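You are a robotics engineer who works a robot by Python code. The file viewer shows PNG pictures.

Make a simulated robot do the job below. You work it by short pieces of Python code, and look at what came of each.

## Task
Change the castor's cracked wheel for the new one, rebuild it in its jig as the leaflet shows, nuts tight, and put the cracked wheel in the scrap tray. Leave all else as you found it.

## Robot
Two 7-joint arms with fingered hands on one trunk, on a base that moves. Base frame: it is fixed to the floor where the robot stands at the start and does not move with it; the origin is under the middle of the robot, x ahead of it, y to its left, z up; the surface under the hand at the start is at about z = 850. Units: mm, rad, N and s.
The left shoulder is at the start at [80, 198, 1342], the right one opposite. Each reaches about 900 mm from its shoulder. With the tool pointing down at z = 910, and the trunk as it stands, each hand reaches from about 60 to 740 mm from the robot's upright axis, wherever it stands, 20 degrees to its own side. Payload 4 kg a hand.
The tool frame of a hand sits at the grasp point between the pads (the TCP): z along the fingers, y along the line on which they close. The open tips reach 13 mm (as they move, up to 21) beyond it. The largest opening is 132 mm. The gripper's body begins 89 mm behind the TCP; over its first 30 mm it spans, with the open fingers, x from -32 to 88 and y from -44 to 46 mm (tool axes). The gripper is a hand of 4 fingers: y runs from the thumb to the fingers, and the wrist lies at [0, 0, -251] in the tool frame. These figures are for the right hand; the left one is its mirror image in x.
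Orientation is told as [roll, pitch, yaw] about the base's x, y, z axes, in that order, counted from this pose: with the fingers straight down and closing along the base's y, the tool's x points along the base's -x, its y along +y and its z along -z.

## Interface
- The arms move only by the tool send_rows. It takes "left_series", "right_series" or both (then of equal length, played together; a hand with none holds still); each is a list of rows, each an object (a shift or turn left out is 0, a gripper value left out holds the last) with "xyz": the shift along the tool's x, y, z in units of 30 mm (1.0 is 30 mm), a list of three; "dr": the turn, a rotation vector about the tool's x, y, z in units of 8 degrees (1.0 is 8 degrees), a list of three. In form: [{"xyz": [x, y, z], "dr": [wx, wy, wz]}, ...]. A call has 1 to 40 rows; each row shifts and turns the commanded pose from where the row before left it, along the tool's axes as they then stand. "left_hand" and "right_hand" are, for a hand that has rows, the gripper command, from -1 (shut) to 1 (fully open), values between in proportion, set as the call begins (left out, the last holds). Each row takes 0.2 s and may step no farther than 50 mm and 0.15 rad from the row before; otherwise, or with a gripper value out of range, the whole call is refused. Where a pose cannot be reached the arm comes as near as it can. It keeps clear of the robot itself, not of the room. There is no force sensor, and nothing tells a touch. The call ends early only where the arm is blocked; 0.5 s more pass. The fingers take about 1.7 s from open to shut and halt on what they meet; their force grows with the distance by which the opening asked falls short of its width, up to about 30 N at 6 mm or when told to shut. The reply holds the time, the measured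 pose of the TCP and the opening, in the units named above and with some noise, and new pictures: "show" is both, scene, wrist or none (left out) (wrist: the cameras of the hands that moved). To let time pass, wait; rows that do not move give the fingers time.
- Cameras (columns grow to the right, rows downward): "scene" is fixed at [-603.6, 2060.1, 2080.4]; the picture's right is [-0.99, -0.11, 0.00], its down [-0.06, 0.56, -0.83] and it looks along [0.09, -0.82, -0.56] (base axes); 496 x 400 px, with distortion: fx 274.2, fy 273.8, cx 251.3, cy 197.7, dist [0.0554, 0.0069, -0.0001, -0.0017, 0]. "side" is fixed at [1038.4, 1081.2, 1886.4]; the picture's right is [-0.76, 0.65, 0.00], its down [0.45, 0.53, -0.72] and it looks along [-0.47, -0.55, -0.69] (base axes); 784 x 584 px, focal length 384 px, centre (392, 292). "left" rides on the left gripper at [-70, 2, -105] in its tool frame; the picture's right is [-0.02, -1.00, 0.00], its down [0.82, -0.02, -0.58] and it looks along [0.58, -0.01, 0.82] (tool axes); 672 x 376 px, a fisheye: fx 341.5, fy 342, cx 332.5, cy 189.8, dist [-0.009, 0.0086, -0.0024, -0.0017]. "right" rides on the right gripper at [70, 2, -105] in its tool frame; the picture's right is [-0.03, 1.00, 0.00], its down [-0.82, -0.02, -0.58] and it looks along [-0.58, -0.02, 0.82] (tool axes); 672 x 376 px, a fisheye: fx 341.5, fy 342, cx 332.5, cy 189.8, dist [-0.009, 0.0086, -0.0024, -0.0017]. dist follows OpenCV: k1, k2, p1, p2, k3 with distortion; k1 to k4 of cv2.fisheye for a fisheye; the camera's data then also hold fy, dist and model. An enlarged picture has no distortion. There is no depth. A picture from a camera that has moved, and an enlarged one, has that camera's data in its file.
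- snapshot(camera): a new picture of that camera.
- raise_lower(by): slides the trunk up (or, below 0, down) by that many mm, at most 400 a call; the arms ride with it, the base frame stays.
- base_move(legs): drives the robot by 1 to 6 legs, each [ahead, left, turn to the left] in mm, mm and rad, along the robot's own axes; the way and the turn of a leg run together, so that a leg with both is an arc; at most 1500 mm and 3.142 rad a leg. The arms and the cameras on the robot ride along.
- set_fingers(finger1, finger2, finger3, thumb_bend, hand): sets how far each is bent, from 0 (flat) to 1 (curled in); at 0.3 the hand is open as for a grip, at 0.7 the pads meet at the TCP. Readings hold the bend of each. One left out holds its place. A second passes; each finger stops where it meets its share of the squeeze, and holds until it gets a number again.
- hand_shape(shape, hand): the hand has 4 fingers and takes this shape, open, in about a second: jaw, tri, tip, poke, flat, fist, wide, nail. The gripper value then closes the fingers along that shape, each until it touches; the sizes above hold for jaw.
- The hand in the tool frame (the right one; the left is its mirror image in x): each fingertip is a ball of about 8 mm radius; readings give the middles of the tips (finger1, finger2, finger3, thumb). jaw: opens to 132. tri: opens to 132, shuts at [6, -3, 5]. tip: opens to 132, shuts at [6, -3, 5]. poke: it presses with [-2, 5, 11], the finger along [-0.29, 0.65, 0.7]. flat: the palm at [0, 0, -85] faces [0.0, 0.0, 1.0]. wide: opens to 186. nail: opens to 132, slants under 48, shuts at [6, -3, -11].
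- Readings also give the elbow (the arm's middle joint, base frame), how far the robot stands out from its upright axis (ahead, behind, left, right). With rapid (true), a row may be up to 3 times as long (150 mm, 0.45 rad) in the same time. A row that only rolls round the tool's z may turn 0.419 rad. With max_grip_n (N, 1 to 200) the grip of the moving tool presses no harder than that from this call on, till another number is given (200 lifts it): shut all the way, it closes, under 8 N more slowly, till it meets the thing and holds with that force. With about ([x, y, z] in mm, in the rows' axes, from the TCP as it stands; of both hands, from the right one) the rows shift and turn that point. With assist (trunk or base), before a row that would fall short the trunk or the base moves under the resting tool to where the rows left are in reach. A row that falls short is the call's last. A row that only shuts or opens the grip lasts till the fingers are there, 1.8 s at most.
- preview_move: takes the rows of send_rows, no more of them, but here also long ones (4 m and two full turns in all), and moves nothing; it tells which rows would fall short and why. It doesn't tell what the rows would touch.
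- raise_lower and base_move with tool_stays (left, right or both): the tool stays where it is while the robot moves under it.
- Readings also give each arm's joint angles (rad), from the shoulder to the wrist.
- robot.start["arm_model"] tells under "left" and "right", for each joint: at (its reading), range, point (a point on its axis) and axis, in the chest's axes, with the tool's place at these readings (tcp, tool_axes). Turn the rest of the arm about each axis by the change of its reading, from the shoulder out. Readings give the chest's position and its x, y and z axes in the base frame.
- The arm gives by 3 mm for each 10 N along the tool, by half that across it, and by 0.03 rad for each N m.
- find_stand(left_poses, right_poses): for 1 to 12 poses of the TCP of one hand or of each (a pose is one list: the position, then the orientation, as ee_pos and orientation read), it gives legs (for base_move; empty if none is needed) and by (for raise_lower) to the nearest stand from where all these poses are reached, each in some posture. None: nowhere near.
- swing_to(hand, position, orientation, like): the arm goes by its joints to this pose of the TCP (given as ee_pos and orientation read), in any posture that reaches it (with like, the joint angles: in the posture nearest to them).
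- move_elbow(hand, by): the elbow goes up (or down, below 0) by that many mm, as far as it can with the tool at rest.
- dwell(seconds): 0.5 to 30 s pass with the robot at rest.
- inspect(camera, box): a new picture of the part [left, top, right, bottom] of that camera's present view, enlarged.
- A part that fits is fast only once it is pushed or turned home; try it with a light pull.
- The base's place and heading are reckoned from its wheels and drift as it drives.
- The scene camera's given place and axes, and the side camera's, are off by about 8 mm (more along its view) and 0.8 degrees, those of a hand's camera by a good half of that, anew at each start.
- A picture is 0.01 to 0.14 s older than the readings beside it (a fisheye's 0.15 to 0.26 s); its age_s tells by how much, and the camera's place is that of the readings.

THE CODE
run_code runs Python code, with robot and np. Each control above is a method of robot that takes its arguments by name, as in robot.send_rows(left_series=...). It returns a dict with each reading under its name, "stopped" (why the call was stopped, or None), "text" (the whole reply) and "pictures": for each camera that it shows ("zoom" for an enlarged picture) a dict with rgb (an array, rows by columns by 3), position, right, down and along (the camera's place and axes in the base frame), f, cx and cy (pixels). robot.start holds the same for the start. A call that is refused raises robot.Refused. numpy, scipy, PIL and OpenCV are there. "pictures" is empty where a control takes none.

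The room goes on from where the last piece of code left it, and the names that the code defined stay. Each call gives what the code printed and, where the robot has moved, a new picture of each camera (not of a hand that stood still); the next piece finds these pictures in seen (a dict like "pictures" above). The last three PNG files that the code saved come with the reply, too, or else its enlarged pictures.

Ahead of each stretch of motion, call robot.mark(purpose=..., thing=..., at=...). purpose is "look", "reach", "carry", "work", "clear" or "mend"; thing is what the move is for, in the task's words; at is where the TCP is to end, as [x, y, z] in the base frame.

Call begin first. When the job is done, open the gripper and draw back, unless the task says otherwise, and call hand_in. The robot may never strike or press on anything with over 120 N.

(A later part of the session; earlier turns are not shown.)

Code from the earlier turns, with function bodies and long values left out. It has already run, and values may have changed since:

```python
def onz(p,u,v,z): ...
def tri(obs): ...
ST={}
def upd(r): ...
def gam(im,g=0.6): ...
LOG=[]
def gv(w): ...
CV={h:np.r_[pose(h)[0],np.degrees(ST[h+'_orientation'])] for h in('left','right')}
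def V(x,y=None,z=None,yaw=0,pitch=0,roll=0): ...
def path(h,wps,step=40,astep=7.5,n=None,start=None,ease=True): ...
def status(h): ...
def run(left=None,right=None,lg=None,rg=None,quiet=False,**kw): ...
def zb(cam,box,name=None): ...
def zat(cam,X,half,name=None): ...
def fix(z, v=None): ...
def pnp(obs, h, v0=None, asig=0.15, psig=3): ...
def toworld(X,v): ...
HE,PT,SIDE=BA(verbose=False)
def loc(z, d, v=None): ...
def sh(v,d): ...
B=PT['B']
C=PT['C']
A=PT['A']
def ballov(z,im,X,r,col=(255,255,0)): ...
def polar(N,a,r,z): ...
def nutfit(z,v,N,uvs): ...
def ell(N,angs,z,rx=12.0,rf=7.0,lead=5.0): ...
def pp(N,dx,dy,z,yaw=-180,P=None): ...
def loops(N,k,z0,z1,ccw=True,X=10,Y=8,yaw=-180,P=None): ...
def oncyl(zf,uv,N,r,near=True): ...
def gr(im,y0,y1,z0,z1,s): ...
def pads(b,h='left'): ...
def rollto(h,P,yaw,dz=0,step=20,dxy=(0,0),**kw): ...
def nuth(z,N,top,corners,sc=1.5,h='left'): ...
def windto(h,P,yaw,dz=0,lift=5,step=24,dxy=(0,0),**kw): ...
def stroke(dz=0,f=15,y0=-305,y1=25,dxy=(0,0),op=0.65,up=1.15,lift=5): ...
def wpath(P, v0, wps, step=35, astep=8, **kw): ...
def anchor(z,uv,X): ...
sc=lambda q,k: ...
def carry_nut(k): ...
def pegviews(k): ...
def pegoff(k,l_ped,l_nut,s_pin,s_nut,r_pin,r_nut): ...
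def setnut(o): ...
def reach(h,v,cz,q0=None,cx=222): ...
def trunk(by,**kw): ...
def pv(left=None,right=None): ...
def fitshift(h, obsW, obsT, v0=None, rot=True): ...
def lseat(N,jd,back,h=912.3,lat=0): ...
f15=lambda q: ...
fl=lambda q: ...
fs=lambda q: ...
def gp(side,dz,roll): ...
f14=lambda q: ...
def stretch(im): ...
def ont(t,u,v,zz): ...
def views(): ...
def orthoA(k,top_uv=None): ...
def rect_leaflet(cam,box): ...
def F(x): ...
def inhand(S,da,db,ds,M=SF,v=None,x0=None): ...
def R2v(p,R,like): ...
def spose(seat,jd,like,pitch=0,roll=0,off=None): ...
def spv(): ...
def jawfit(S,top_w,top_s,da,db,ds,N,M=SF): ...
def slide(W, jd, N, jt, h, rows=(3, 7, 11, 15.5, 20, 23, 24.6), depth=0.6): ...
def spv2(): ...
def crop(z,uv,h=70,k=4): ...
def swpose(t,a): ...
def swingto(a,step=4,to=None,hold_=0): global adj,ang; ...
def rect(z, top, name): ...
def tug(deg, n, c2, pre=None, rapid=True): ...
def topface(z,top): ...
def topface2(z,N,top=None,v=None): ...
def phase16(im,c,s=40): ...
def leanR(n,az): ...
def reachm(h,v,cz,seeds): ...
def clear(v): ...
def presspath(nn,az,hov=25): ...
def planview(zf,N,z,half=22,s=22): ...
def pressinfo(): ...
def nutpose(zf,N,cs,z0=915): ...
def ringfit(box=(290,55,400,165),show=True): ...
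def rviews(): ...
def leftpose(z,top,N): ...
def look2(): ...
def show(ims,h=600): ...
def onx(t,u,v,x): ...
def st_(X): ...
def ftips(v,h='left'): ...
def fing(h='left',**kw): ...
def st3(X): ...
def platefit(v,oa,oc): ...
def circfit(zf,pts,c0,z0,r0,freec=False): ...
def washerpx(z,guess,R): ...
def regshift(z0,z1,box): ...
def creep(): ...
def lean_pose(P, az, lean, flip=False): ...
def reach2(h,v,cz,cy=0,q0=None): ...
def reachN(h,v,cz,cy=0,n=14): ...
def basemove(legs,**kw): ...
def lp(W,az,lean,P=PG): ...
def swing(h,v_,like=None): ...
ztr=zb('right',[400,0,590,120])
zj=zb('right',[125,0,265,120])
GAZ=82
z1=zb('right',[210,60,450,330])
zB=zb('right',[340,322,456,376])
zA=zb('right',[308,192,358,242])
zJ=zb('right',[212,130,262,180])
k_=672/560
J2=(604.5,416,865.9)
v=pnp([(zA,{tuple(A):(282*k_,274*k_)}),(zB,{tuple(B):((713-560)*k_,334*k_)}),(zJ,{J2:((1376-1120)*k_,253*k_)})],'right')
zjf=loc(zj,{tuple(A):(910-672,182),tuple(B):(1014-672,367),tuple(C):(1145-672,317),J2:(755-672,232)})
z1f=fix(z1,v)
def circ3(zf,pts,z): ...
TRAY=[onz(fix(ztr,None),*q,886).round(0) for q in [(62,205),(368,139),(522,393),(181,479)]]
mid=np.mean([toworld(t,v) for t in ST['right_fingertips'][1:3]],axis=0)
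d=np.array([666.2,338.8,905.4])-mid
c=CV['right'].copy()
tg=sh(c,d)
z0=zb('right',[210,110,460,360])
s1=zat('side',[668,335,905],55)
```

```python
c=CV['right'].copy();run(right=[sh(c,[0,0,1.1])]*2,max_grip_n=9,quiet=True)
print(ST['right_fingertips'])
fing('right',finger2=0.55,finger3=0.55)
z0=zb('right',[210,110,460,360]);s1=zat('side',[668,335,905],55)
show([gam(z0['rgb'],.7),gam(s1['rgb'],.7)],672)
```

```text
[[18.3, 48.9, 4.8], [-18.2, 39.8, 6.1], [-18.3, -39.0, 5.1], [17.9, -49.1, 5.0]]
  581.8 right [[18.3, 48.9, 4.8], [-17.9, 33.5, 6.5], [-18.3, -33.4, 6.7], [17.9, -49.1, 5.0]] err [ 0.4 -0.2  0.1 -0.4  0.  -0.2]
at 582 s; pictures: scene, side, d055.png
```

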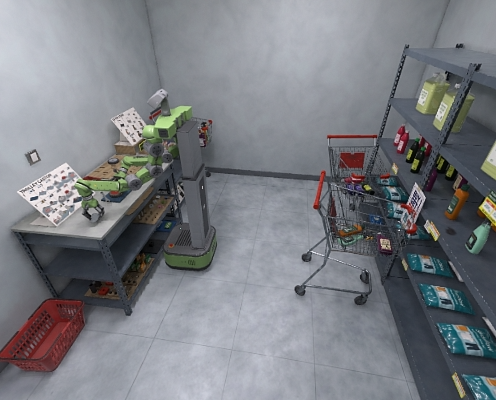

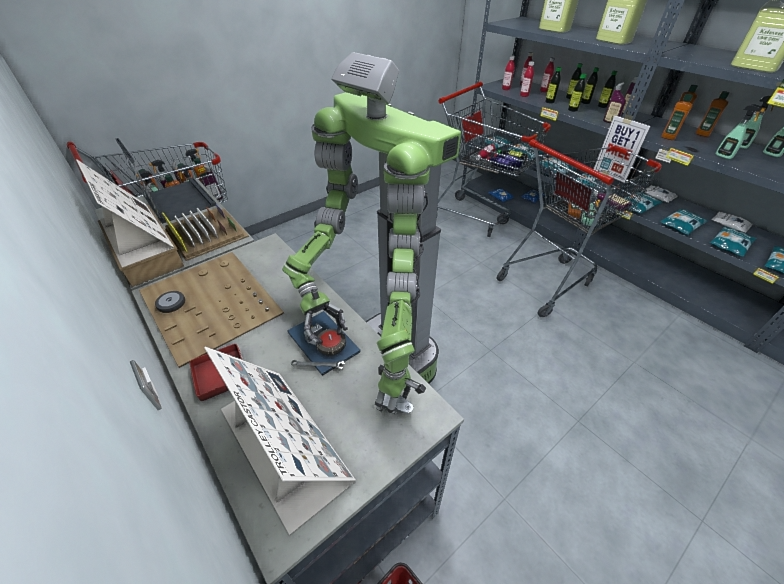

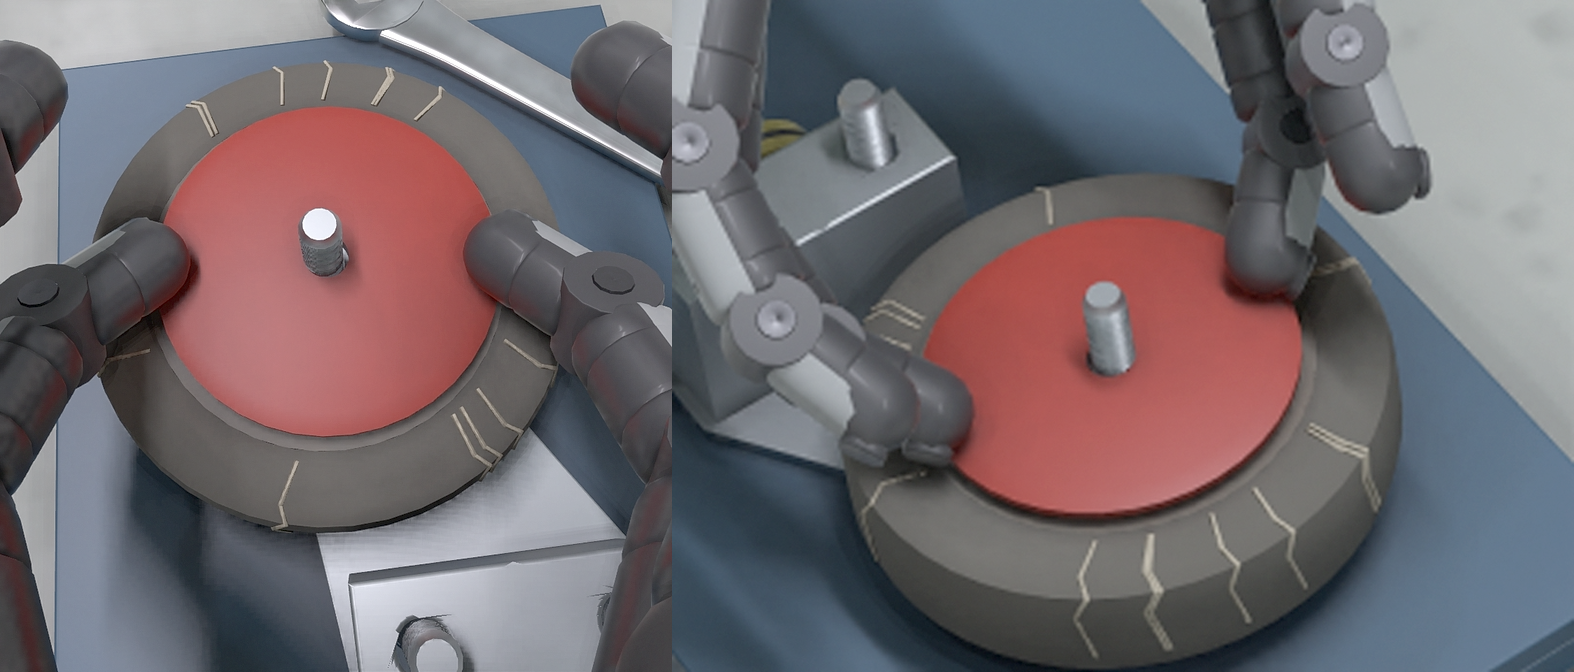

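```python
robot.mark(purpose='mend',thing='upper guard',at=list(sh(CV['right'],[0,0,-1.4])[:3]))
fing('right',finger2=0.465,finger3=0.465)
c=CV['right'].copy();run(right=[sh(c,[0,0,-1.4])]*2,max_grip_n=28,quiet=True)
fing('right',finger2=0.511,finger3=0.511)
z0=zb('right',[210,110,460,360]);s1=zat('side',[668,335,905],55)
show([gam(z0['rgb'],.7),gam(s1['rgb'],.7)],672)
```

```text
582.9 right [[18.3, 48.9, 4.8], [-18.3, 47.0, 6.1], [-17.6, -47.1, 5.4], [17.9, -49.1, 5.0]] err [ 0.2 -1.3  0.  -0.6 -0.1 -0.2]
  584.7 right [[18.3, 48.9, 4.8], [-18.0, 42.0, 6.0], [-17.2, -40.0, 6.0], [17.9, -49.1, 5.0]] err [ 1.4 -1.8  0.3 -0.4  0.1 -0.1]
at 585 s; pictures: scene, left, side, d056.png
```

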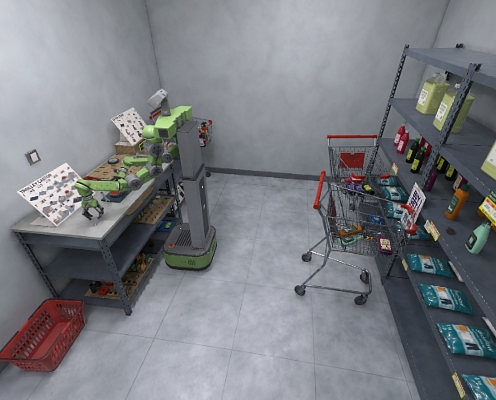

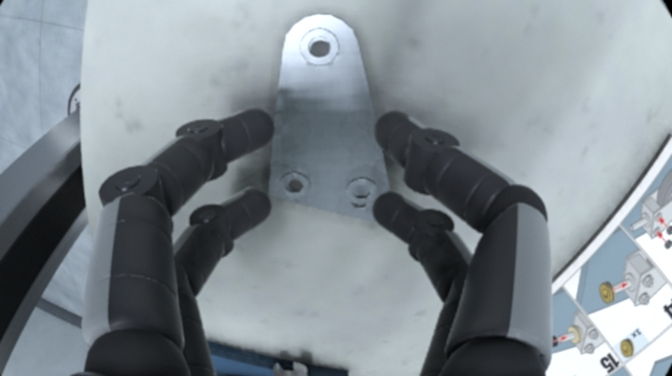

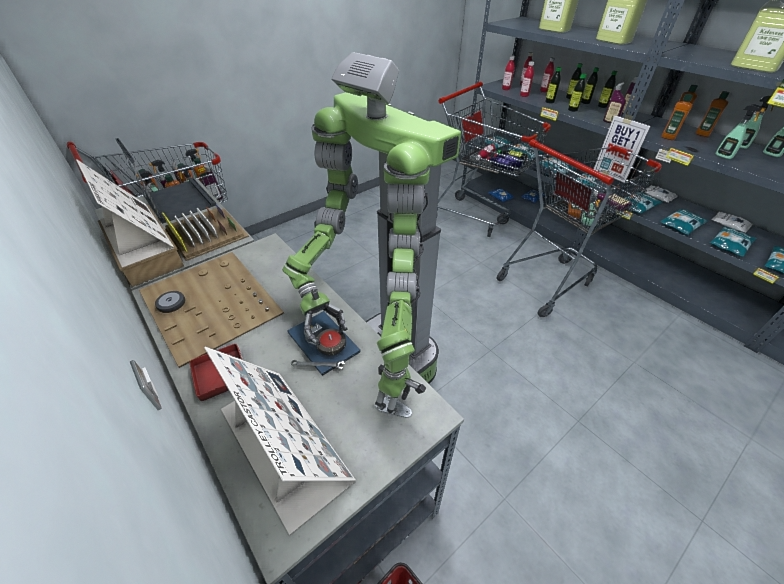

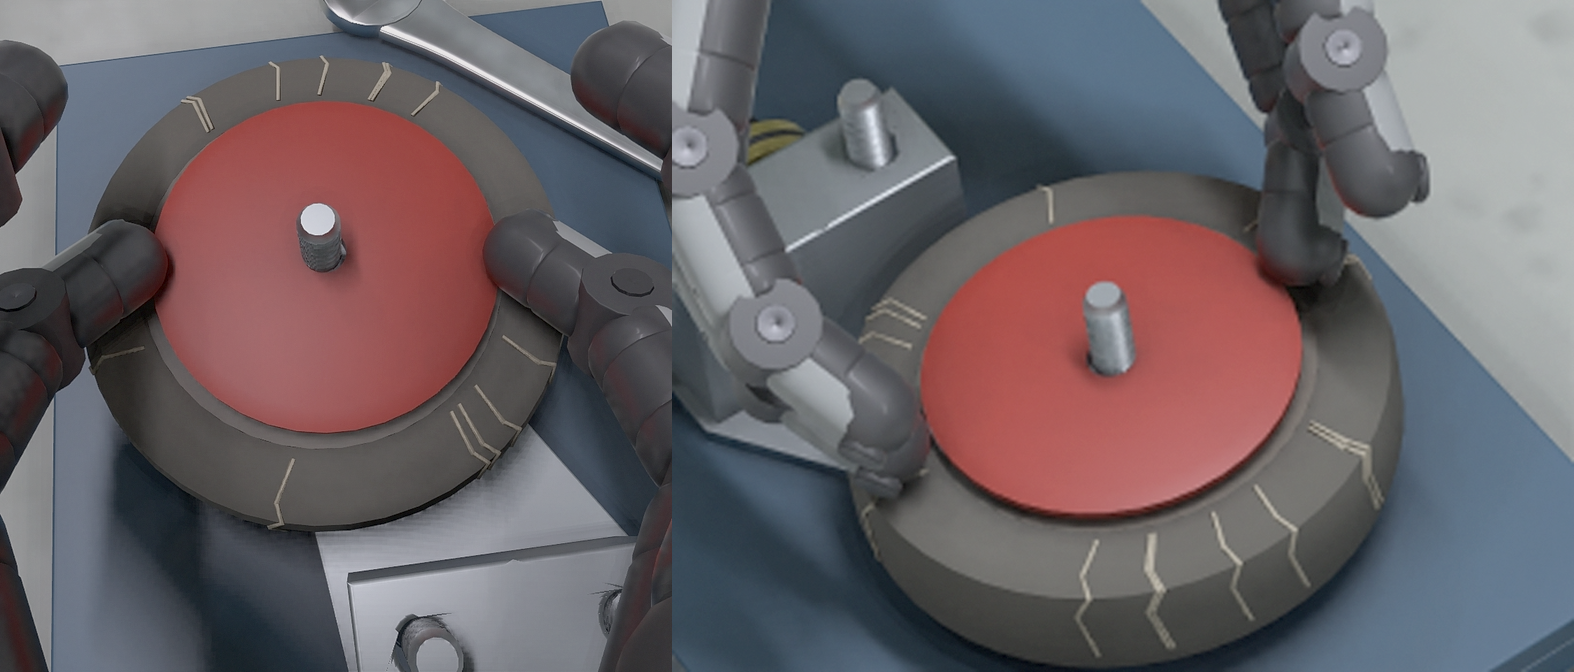

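```python
print(ST['left_fingertips'],ST['left_bend'],status('left'))
za=zb('left',[270,0,380,100]);zc=zb('left',[260,145,400,245]);s1=zat('side',[655,645,855],70)
show([gam(za['rgb'],.8),gam(zc['rgb'],.7)],672);show([gam(s1['rgb'],.7)],700)
for t in LOG[-4:]: print([l for l in t.split('\n') if 'left_fingertips' in l or 'time_s' in l or 'grip' in l])
```

```text
[[-17.9, 25.8, 5.2], [18.2, 30.8, 5.6], [18.1, -29.2, 6.1], [-19.2, -26.0, 5.1]] [0.59, 0.57, 0.57, 0.58] l cmd [ 655.9  647.5  885.     0.     0.7 -252.5] err [-4.25 -6.84  1.5   0.   -0.    0.44] camerr [-2.88 -6.17  2.89  0.07 -0.13  0.36] w 37.3 q [0.784, 0.176, 0.874, 0.902, 1.042, -2.559, -2.576] chestz 1278.7
['time_s: 578.0', 'left_grip_width: 40.8', 'left_fingertips: [[-18.2, 29.4, 6.2], [17.7, 37.8, 6.1], [17.8, -35.2, 5.7], [-17.4, -26.9, 5.6]]', 'right_grip_width: 81.7']
['time_s: 579.0', 'left_grip_width: 40.8', 'left_fingertips: [[-18.2, 29.4, 6.2], [17.7, 37.8, 6.1], [17.8, -35.2, 5.7], [-17.4, -26.9, 5.6]]', 'right_grip_width: 81.7']
['time_s: 580.9', 'left_grip_width: 40.8', 'left_fingertips: [[-18.2, 29.4, 6.2], [17.7, 37.8, 6.1], [17.8, -35.2, 5.7], [-17.4, -26.9, 5.6]]', 'right_grip_width: 82.9']
['time_s: 583.4', 'left_grip_width: 37.3', 'left_fingertips: [[-17.9, 25.8, 5.2], [18.2, 30.8, 5.6], [18.1, -29.2, 6.1], [-19.2, -26.0, 5.1]]', 'right_grip_width: 82.6']
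at 585 s; pictures: d057.png, d058.png
```

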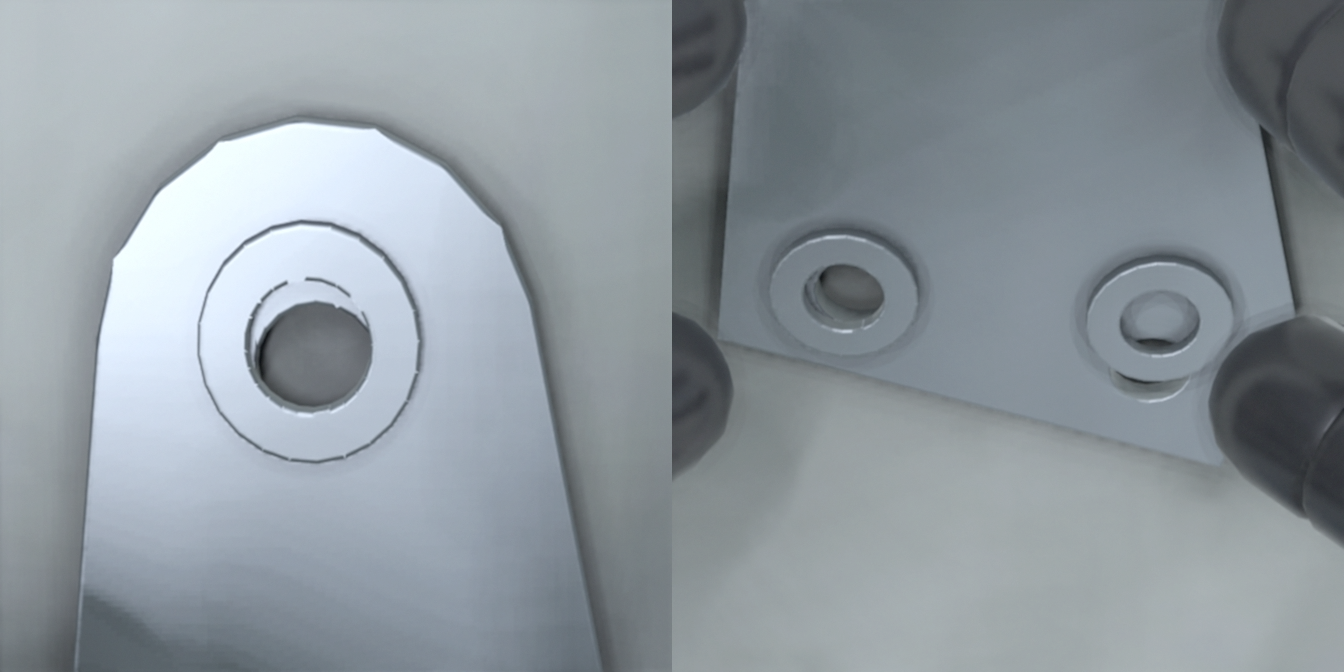

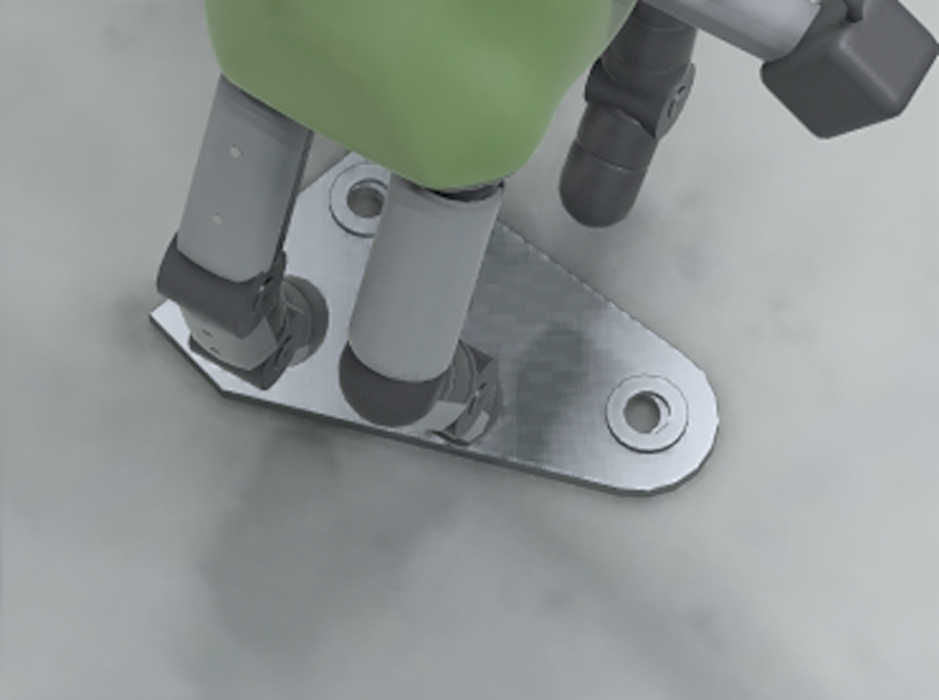

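```python
c=CV['right'].copy()
robot.mark(purpose='carry',thing='upper guard',at=list(sh(c,[0,0,6])[:3]))
run(right=[sh(c,[0,0,q]) for q in (0.7,1.5,3,5,7,7,7)]);print(ST['right_fingertips'])
z0=zb('right',[210,110,460,360]);s1=zat('side',[668,335,905],55)
show([gam(z0['rgb'],.7),gam(s1['rgb'],.7)],672)
```

```text
586.3 r cmd [666.9 343.5 932.    0.   58.  261.7] err [-0.82 -1.    0.25 -0.46 -0.02 -0.25] camerr [ 1.01 -1.36  0.84 -0.44 -0.02 -0.25] w 82.5 q [-0.6, -0.358, 1.297, 0.796, 1.147, -1.267, 0.948] chestz 1278.6
[[18.3, 48.9, 4.8], [-17.8, 39.4, 4.5], [-18.0, -39.0, 5.2], [17.9, -49.1, 5.0]]
at 586 s; pictures: scene, right, side, d059.png
```

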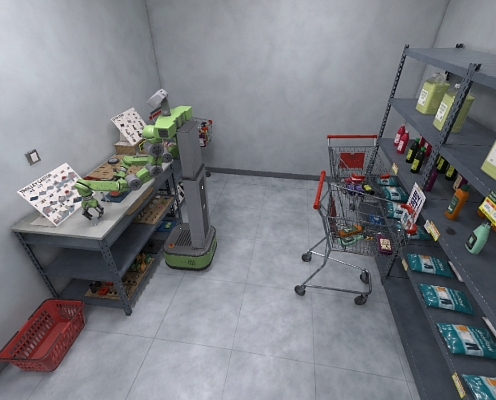

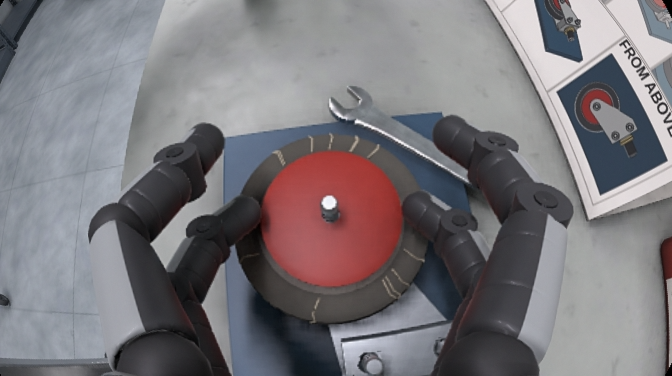

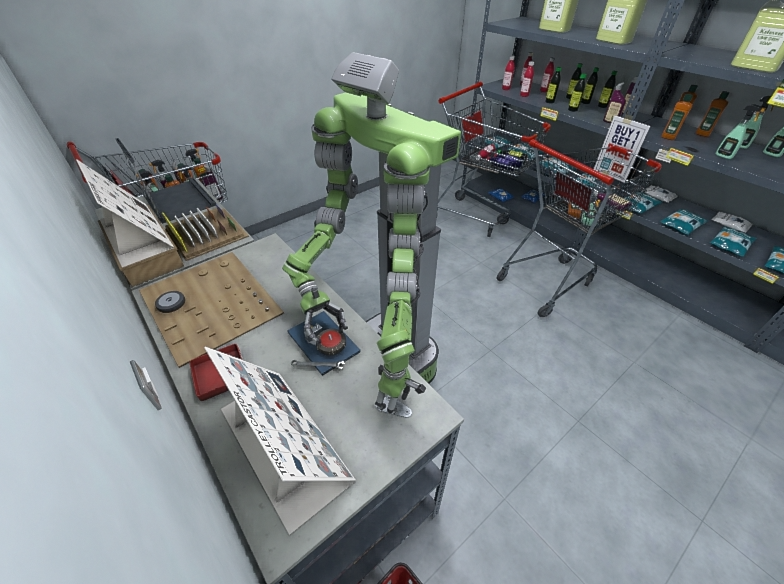

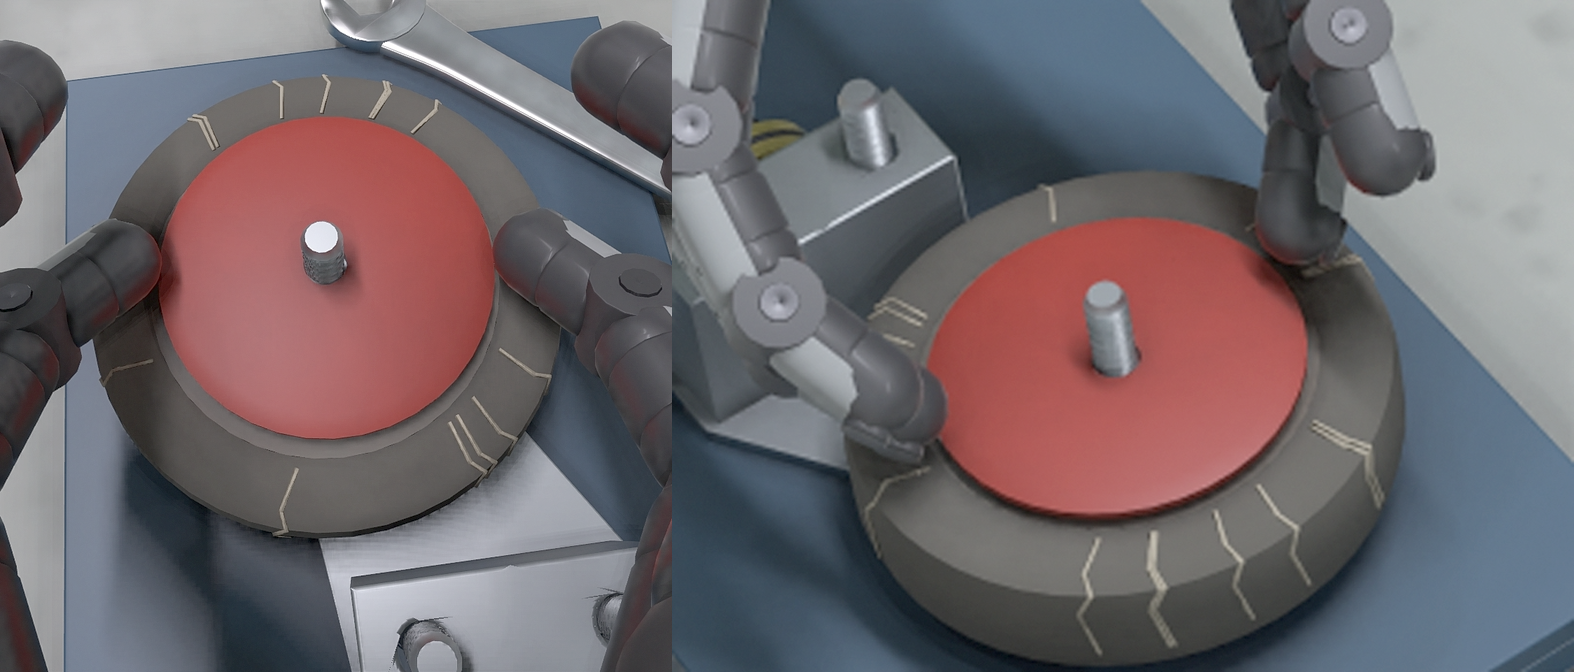

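```python
c=CV['right'].copy();DR=np.array([0.,0,-1.0])
hov=V(666.3,339,930,262)
robot.mark(purpose='mend',thing='upper guard',at=list(hov[:3]))
p=path('right',[lp([666.5,338,945],GAZ,35),sh(hov,[0,0,12])],step=20,astep=8);print(pv(right=p))
run(right=p)
r=upd(robot.hand_shape(shape='nail',hand='right'))
run(right=[sh(hov,[0,0,8]),sh(hov,[0,0,2]),sh(hov,[0,0,-5]),sh(hov,[0,0,-10]),sh(hov,[0,0,-10]),sh(hov,[0,0,-10])],rg=gv(57));print(ST['right_fingertips'])
z0=zb('right',[200,40,470,310]);s1=zat('side',[668,335,915],55)
show([gam(z0['rgb'],.7),gam(s1['rgb'],.7)],672)
```

```text
every row is in reach
True
588.6 r cmd [666.3 339.  942.    0.    0.  262. ] err [-0.3   0.2  -0.1  -0.06 -0.06 -0.03] camerr [ 1.12  0.02  0.59 -0.23  0.1  -0.14] w 82.5 q [-0.874, 0.585, 1.016, 0.138, 0.754, -2.159, 1.766] chestz 1277.8
591.2 r cmd [666.3 339.  920.    0.    0.  262. ] err [ 1.5   0.9   0.   -0.06  0.06  0.02] camerr [ 0.95 -0.26  0.6  -0.08  0.09 -0.01] w 58.4 q [-0.876, 0.567, 0.976, 0.162, 0.721, -2.101, 1.731] chestz 1277.7
[[18.4, 27.6, -7.3], [-18.7, 29.4, -7.4], [-17.3, -28.8, -6.8], [17.4, -34.1, 0.8]]
at 591 s; pictures: scene, right, side, d060.png
```

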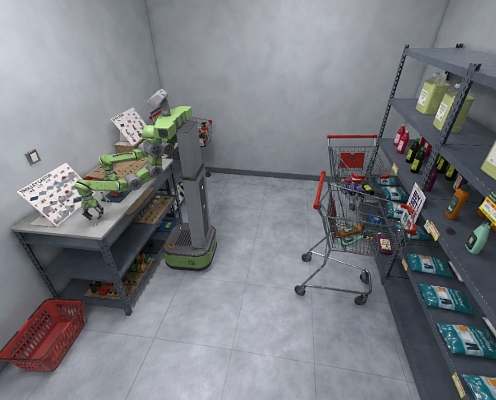

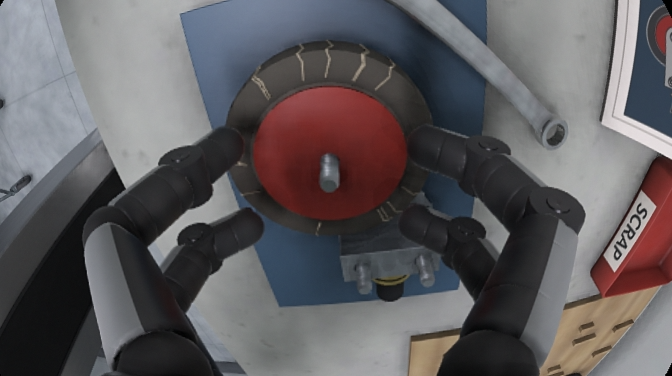

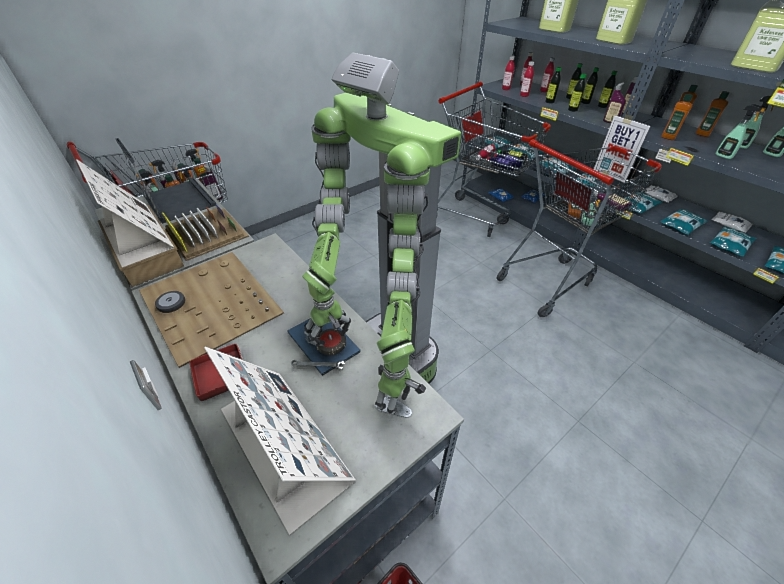

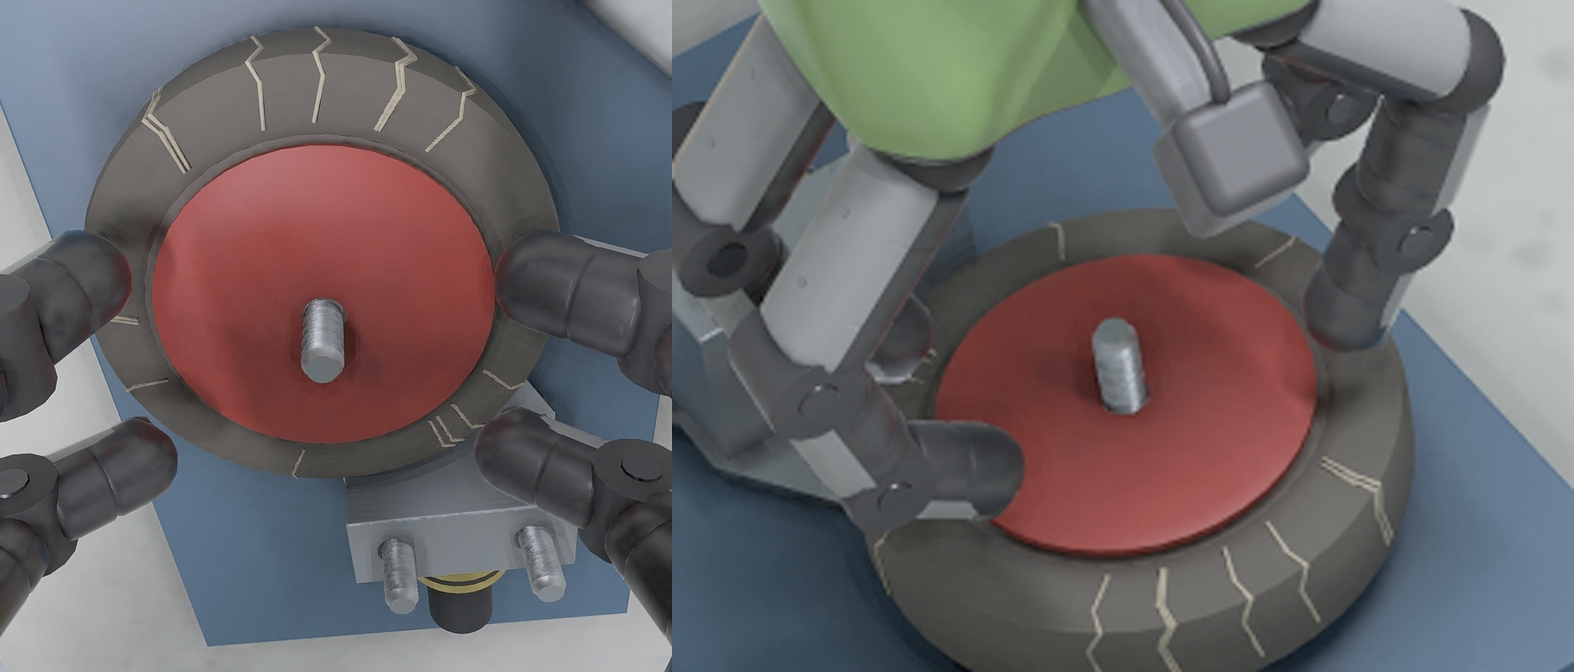

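```python
r=upd(robot.dwell(seconds=0.7));print(ST['right_fingertips'],ST['right_grip_width'],ST['right_bend'])
z0=zb('right',[140,80,530,310]);s1=zat('side',[668,335,915],55)
show([gam(z0['rgb'],.7),gam(s1['rgb'],.7)],672)
```

```text
[[18.3, 35.9, -5.3], [-18.4, 36.2, -5.7], [-18.5, -36.1, -5.2], [17.7, -37.2, -5.3]] 55.9 [0.55, 0.55, 0.55, 0.4]
at 592 s; pictures: scene, side, d061.png
```

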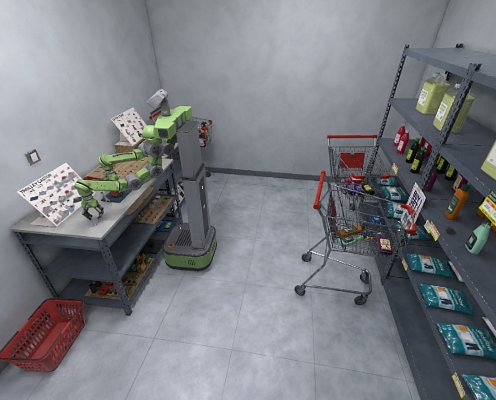

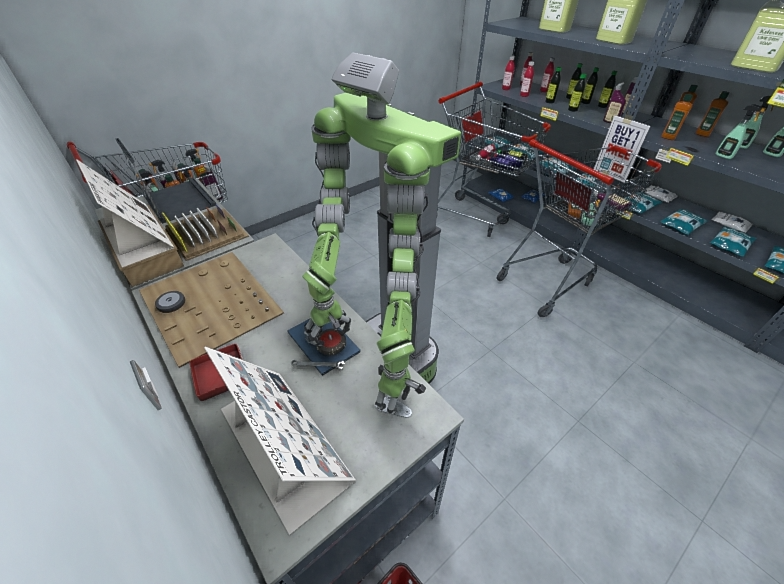

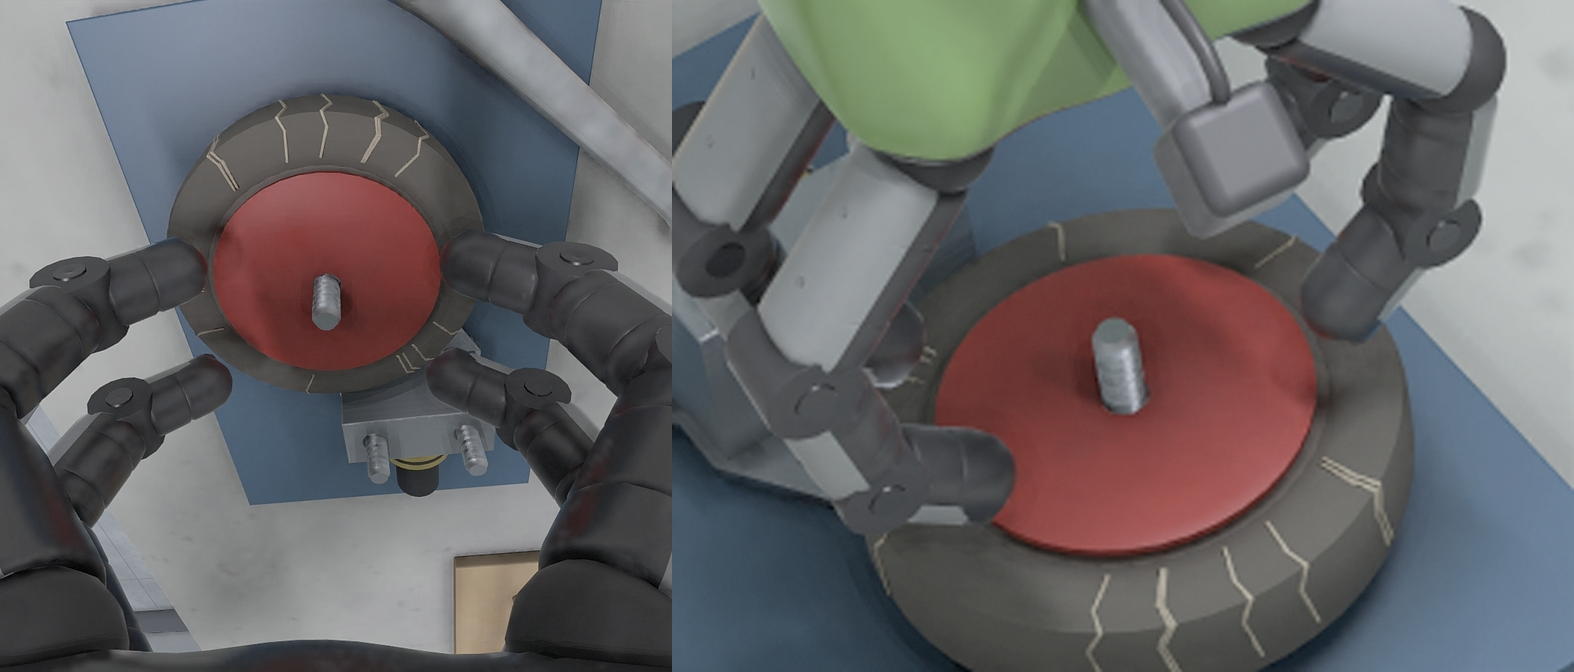

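```python
v=pnp([(z0,{tuple(A):(326,318),tuple(B):(378,474),tuple(C):(477,465),J2:(66,21)})],'right')
gc=circ3(fix(z0,v),[(214,270),(441,270),(327,172),(327,371),(244,203),(412,335),(243,338)],902.3);print(gc)
d=np.r_[gc[0],900.5]-v[:3];c=CV['right'].copy()
robot.mark(purpose='reach',thing='upper guard',at=list(sh(c,d)[:3]))
run(right=[sh(c,d*f) for f in (.3,.65,.88,1,1,1)],max_grip_n=14);print(ST['right_fingertips'])
z0=zb('right',[190,70,480,310]);s1=zat('side',[668,335,910],55)
show([gam(z0['rgb'],.7),gam(s1['rgb'],.7)],672)
```

```text
pnp [666.43 339.39 920.32   0.03  -0.15 261.81] d [ 0.13  0.39  0.32  0.03 -0.15 -0.19] res 0.3
(array([666.46, 339.08]), np.float64(34.08))
593.1 r cmd [666.3 338.7 900.2   0.    0.  262. ] err [-0.13  1.11  2.42 -0.17  0.29 -0.03] camerr [ 0.61 -0.24  3.12 -0.1   0.25 -0.02] w 55.7 q [-0.874, 0.546, 0.925, 0.236, 0.719, -2.1, 1.73] chestz 1274.2
[[18.3, 35.9, -5.3], [-18.4, 36.2, -5.7], [-18.5, -36.1, -5.2], [17.7, -37.2, -5.3]]
at 593 s; pictures: scene, right, side, d062.png
```

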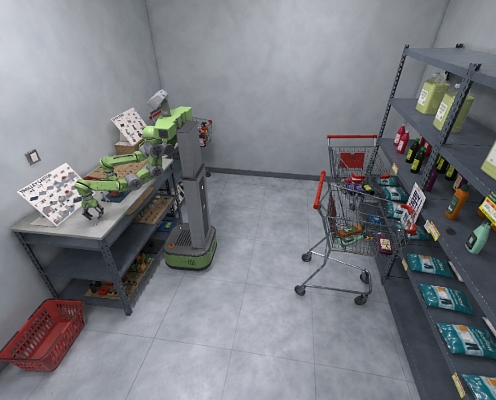

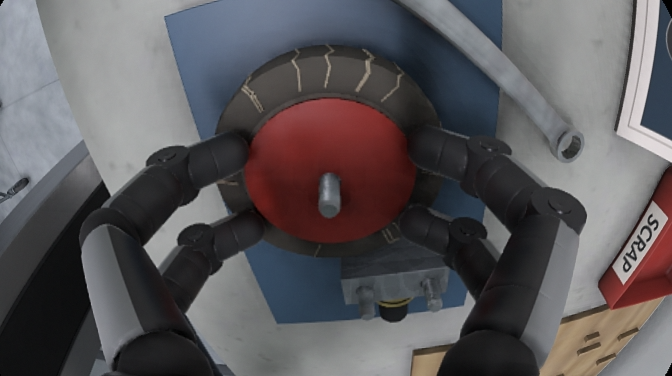

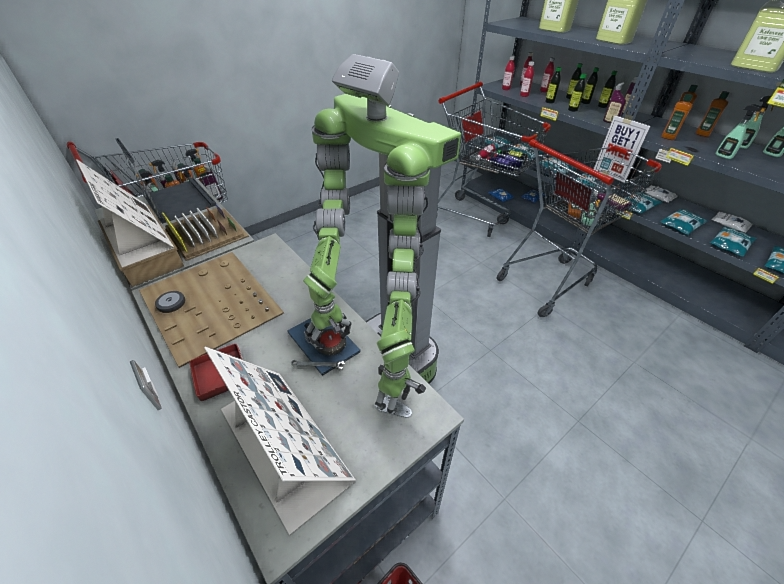

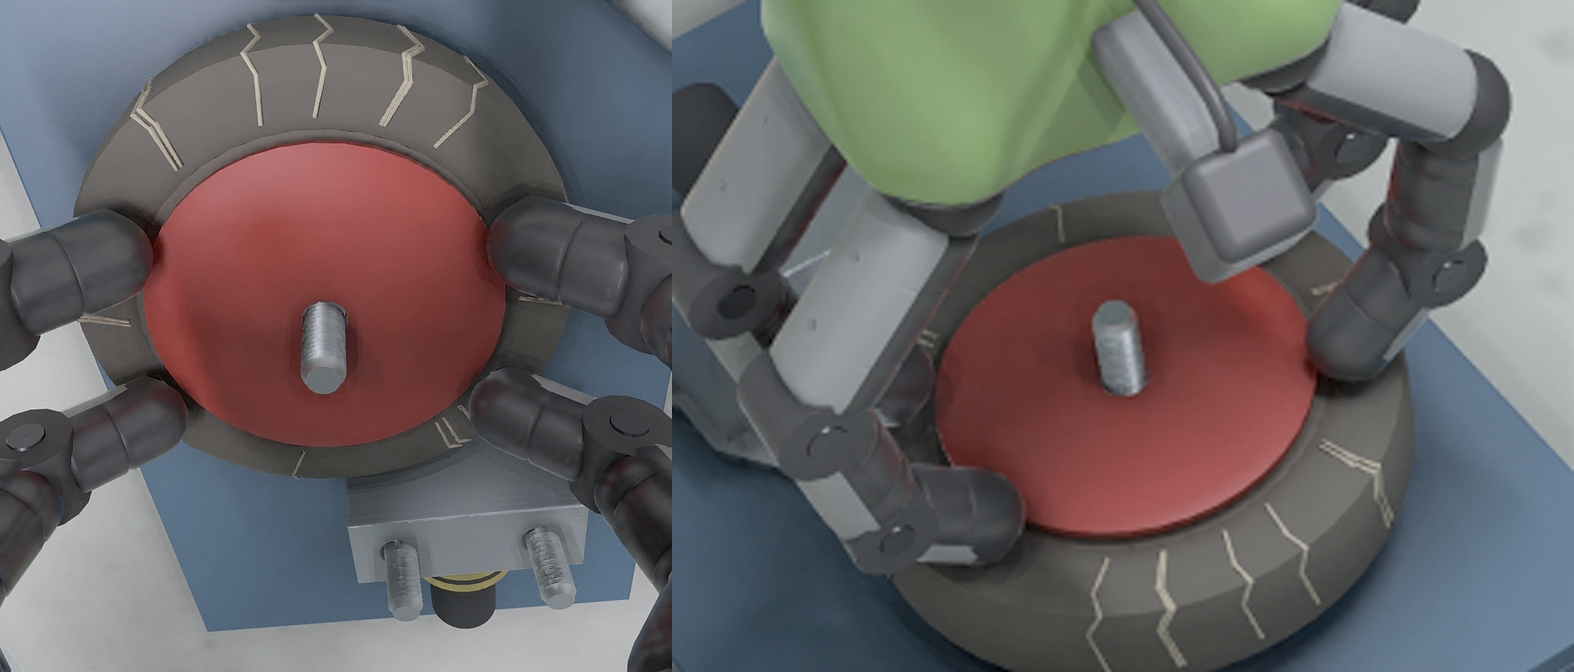

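```python
c=CV['right'].copy()
run(right=[sh(c,[0,0,-2.6])]*2,quiet=True)
run(right=[sh(c,[0,0,-3.2])]*4,rg=gv(43));print(ST['right_fingertips'])
z0=zb('right',[190,70,480,310]);s1=zat('side',[668,335,910],55)
show([gam(z0['rgb'],.7),gam(s1['rgb'],.7)],672)
```

```text
595.1 r cmd [666.3 338.7 897.    0.    0.  262. ] err [ 1.47 -0.59  0.92 -0.17  0.17 -0.03] camerr [ 1.13 -2.46  0.9  -0.22  0.11 -0.04] w 47.7 q [-0.873, 0.541, 0.92, 0.237, 0.716, -2.091, 1.723] chestz 1274.1
[[18.3, 31.1, -10.0], [-18.0, 31.7, -11.1], [-18.1, -30.9, -10.4], [17.2, -31.8, -8.8]]
at 595 s; pictures: scene, right, side, d063.png
```

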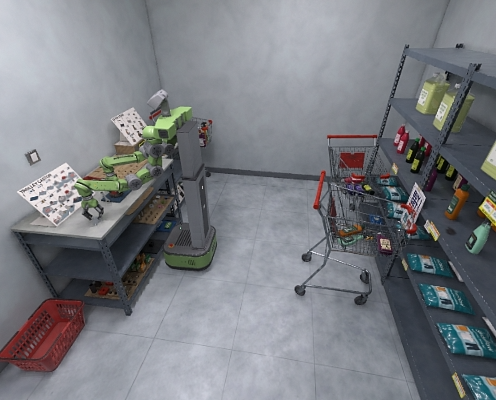

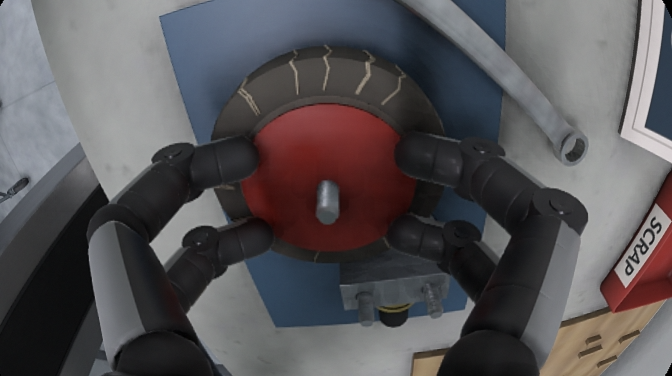

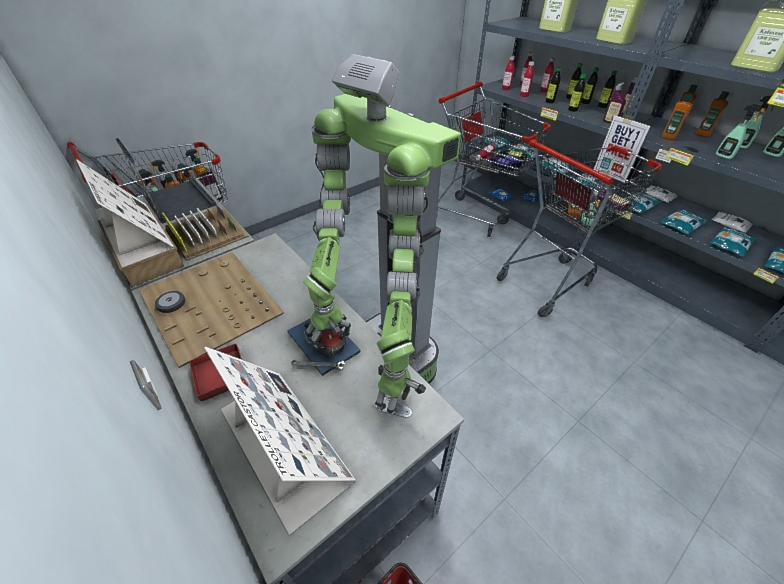

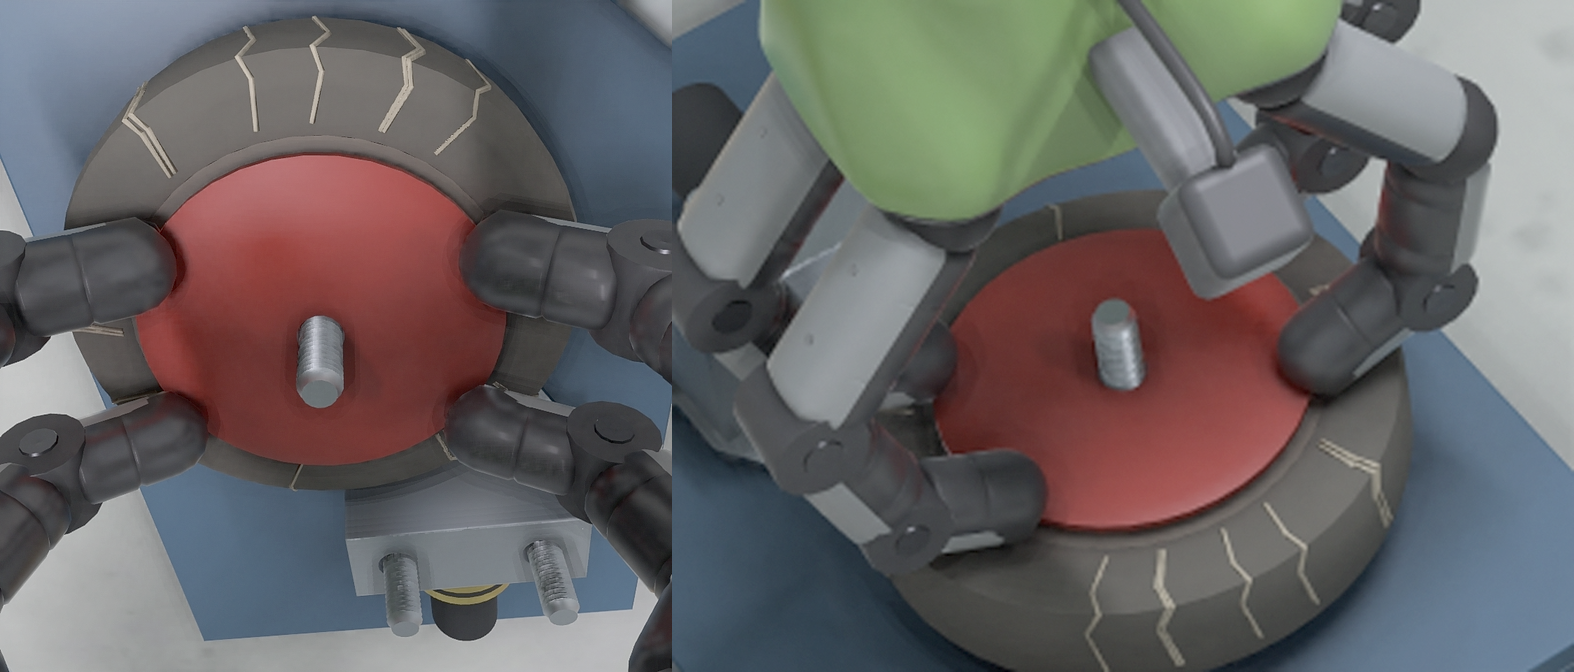

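```python
c=CV['right'].copy()
robot.mark(purpose='carry',thing='upper guard',at=list(sh(c,[0,0,12])[:3]))
run(right=[sh(c,[0,0,q]) for q in (2,6,10,12,12)]);print(ST['right_fingertips'])
z0=zb('right',[190,70,480,310]);s1=zat('side',[668,335,910],55)
show([gam(z0['rgb'],.7),gam(s1['rgb'],.7)],672)
```

```text
596.4 r cmd [666.3 338.7 909.    0.    0.  262. ] err [-0.73 -1.59  0.02 -0.17  0.17 -0.03] camerr [-0.52 -0.24 -0.65 -0.2   0.23 -0.05] w 46.5 q [-0.874, 0.546, 0.946, 0.222, 0.731, -2.117, 1.74] chestz 1273.2
[[17.9, 30.2, -11.2], [-17.9, 30.0, -11.4], [-17.8, -29.8, -11.0], [18.7, -32.1, -10.1]]
at 596 s; pictures: scene, right, side, d064.png
```

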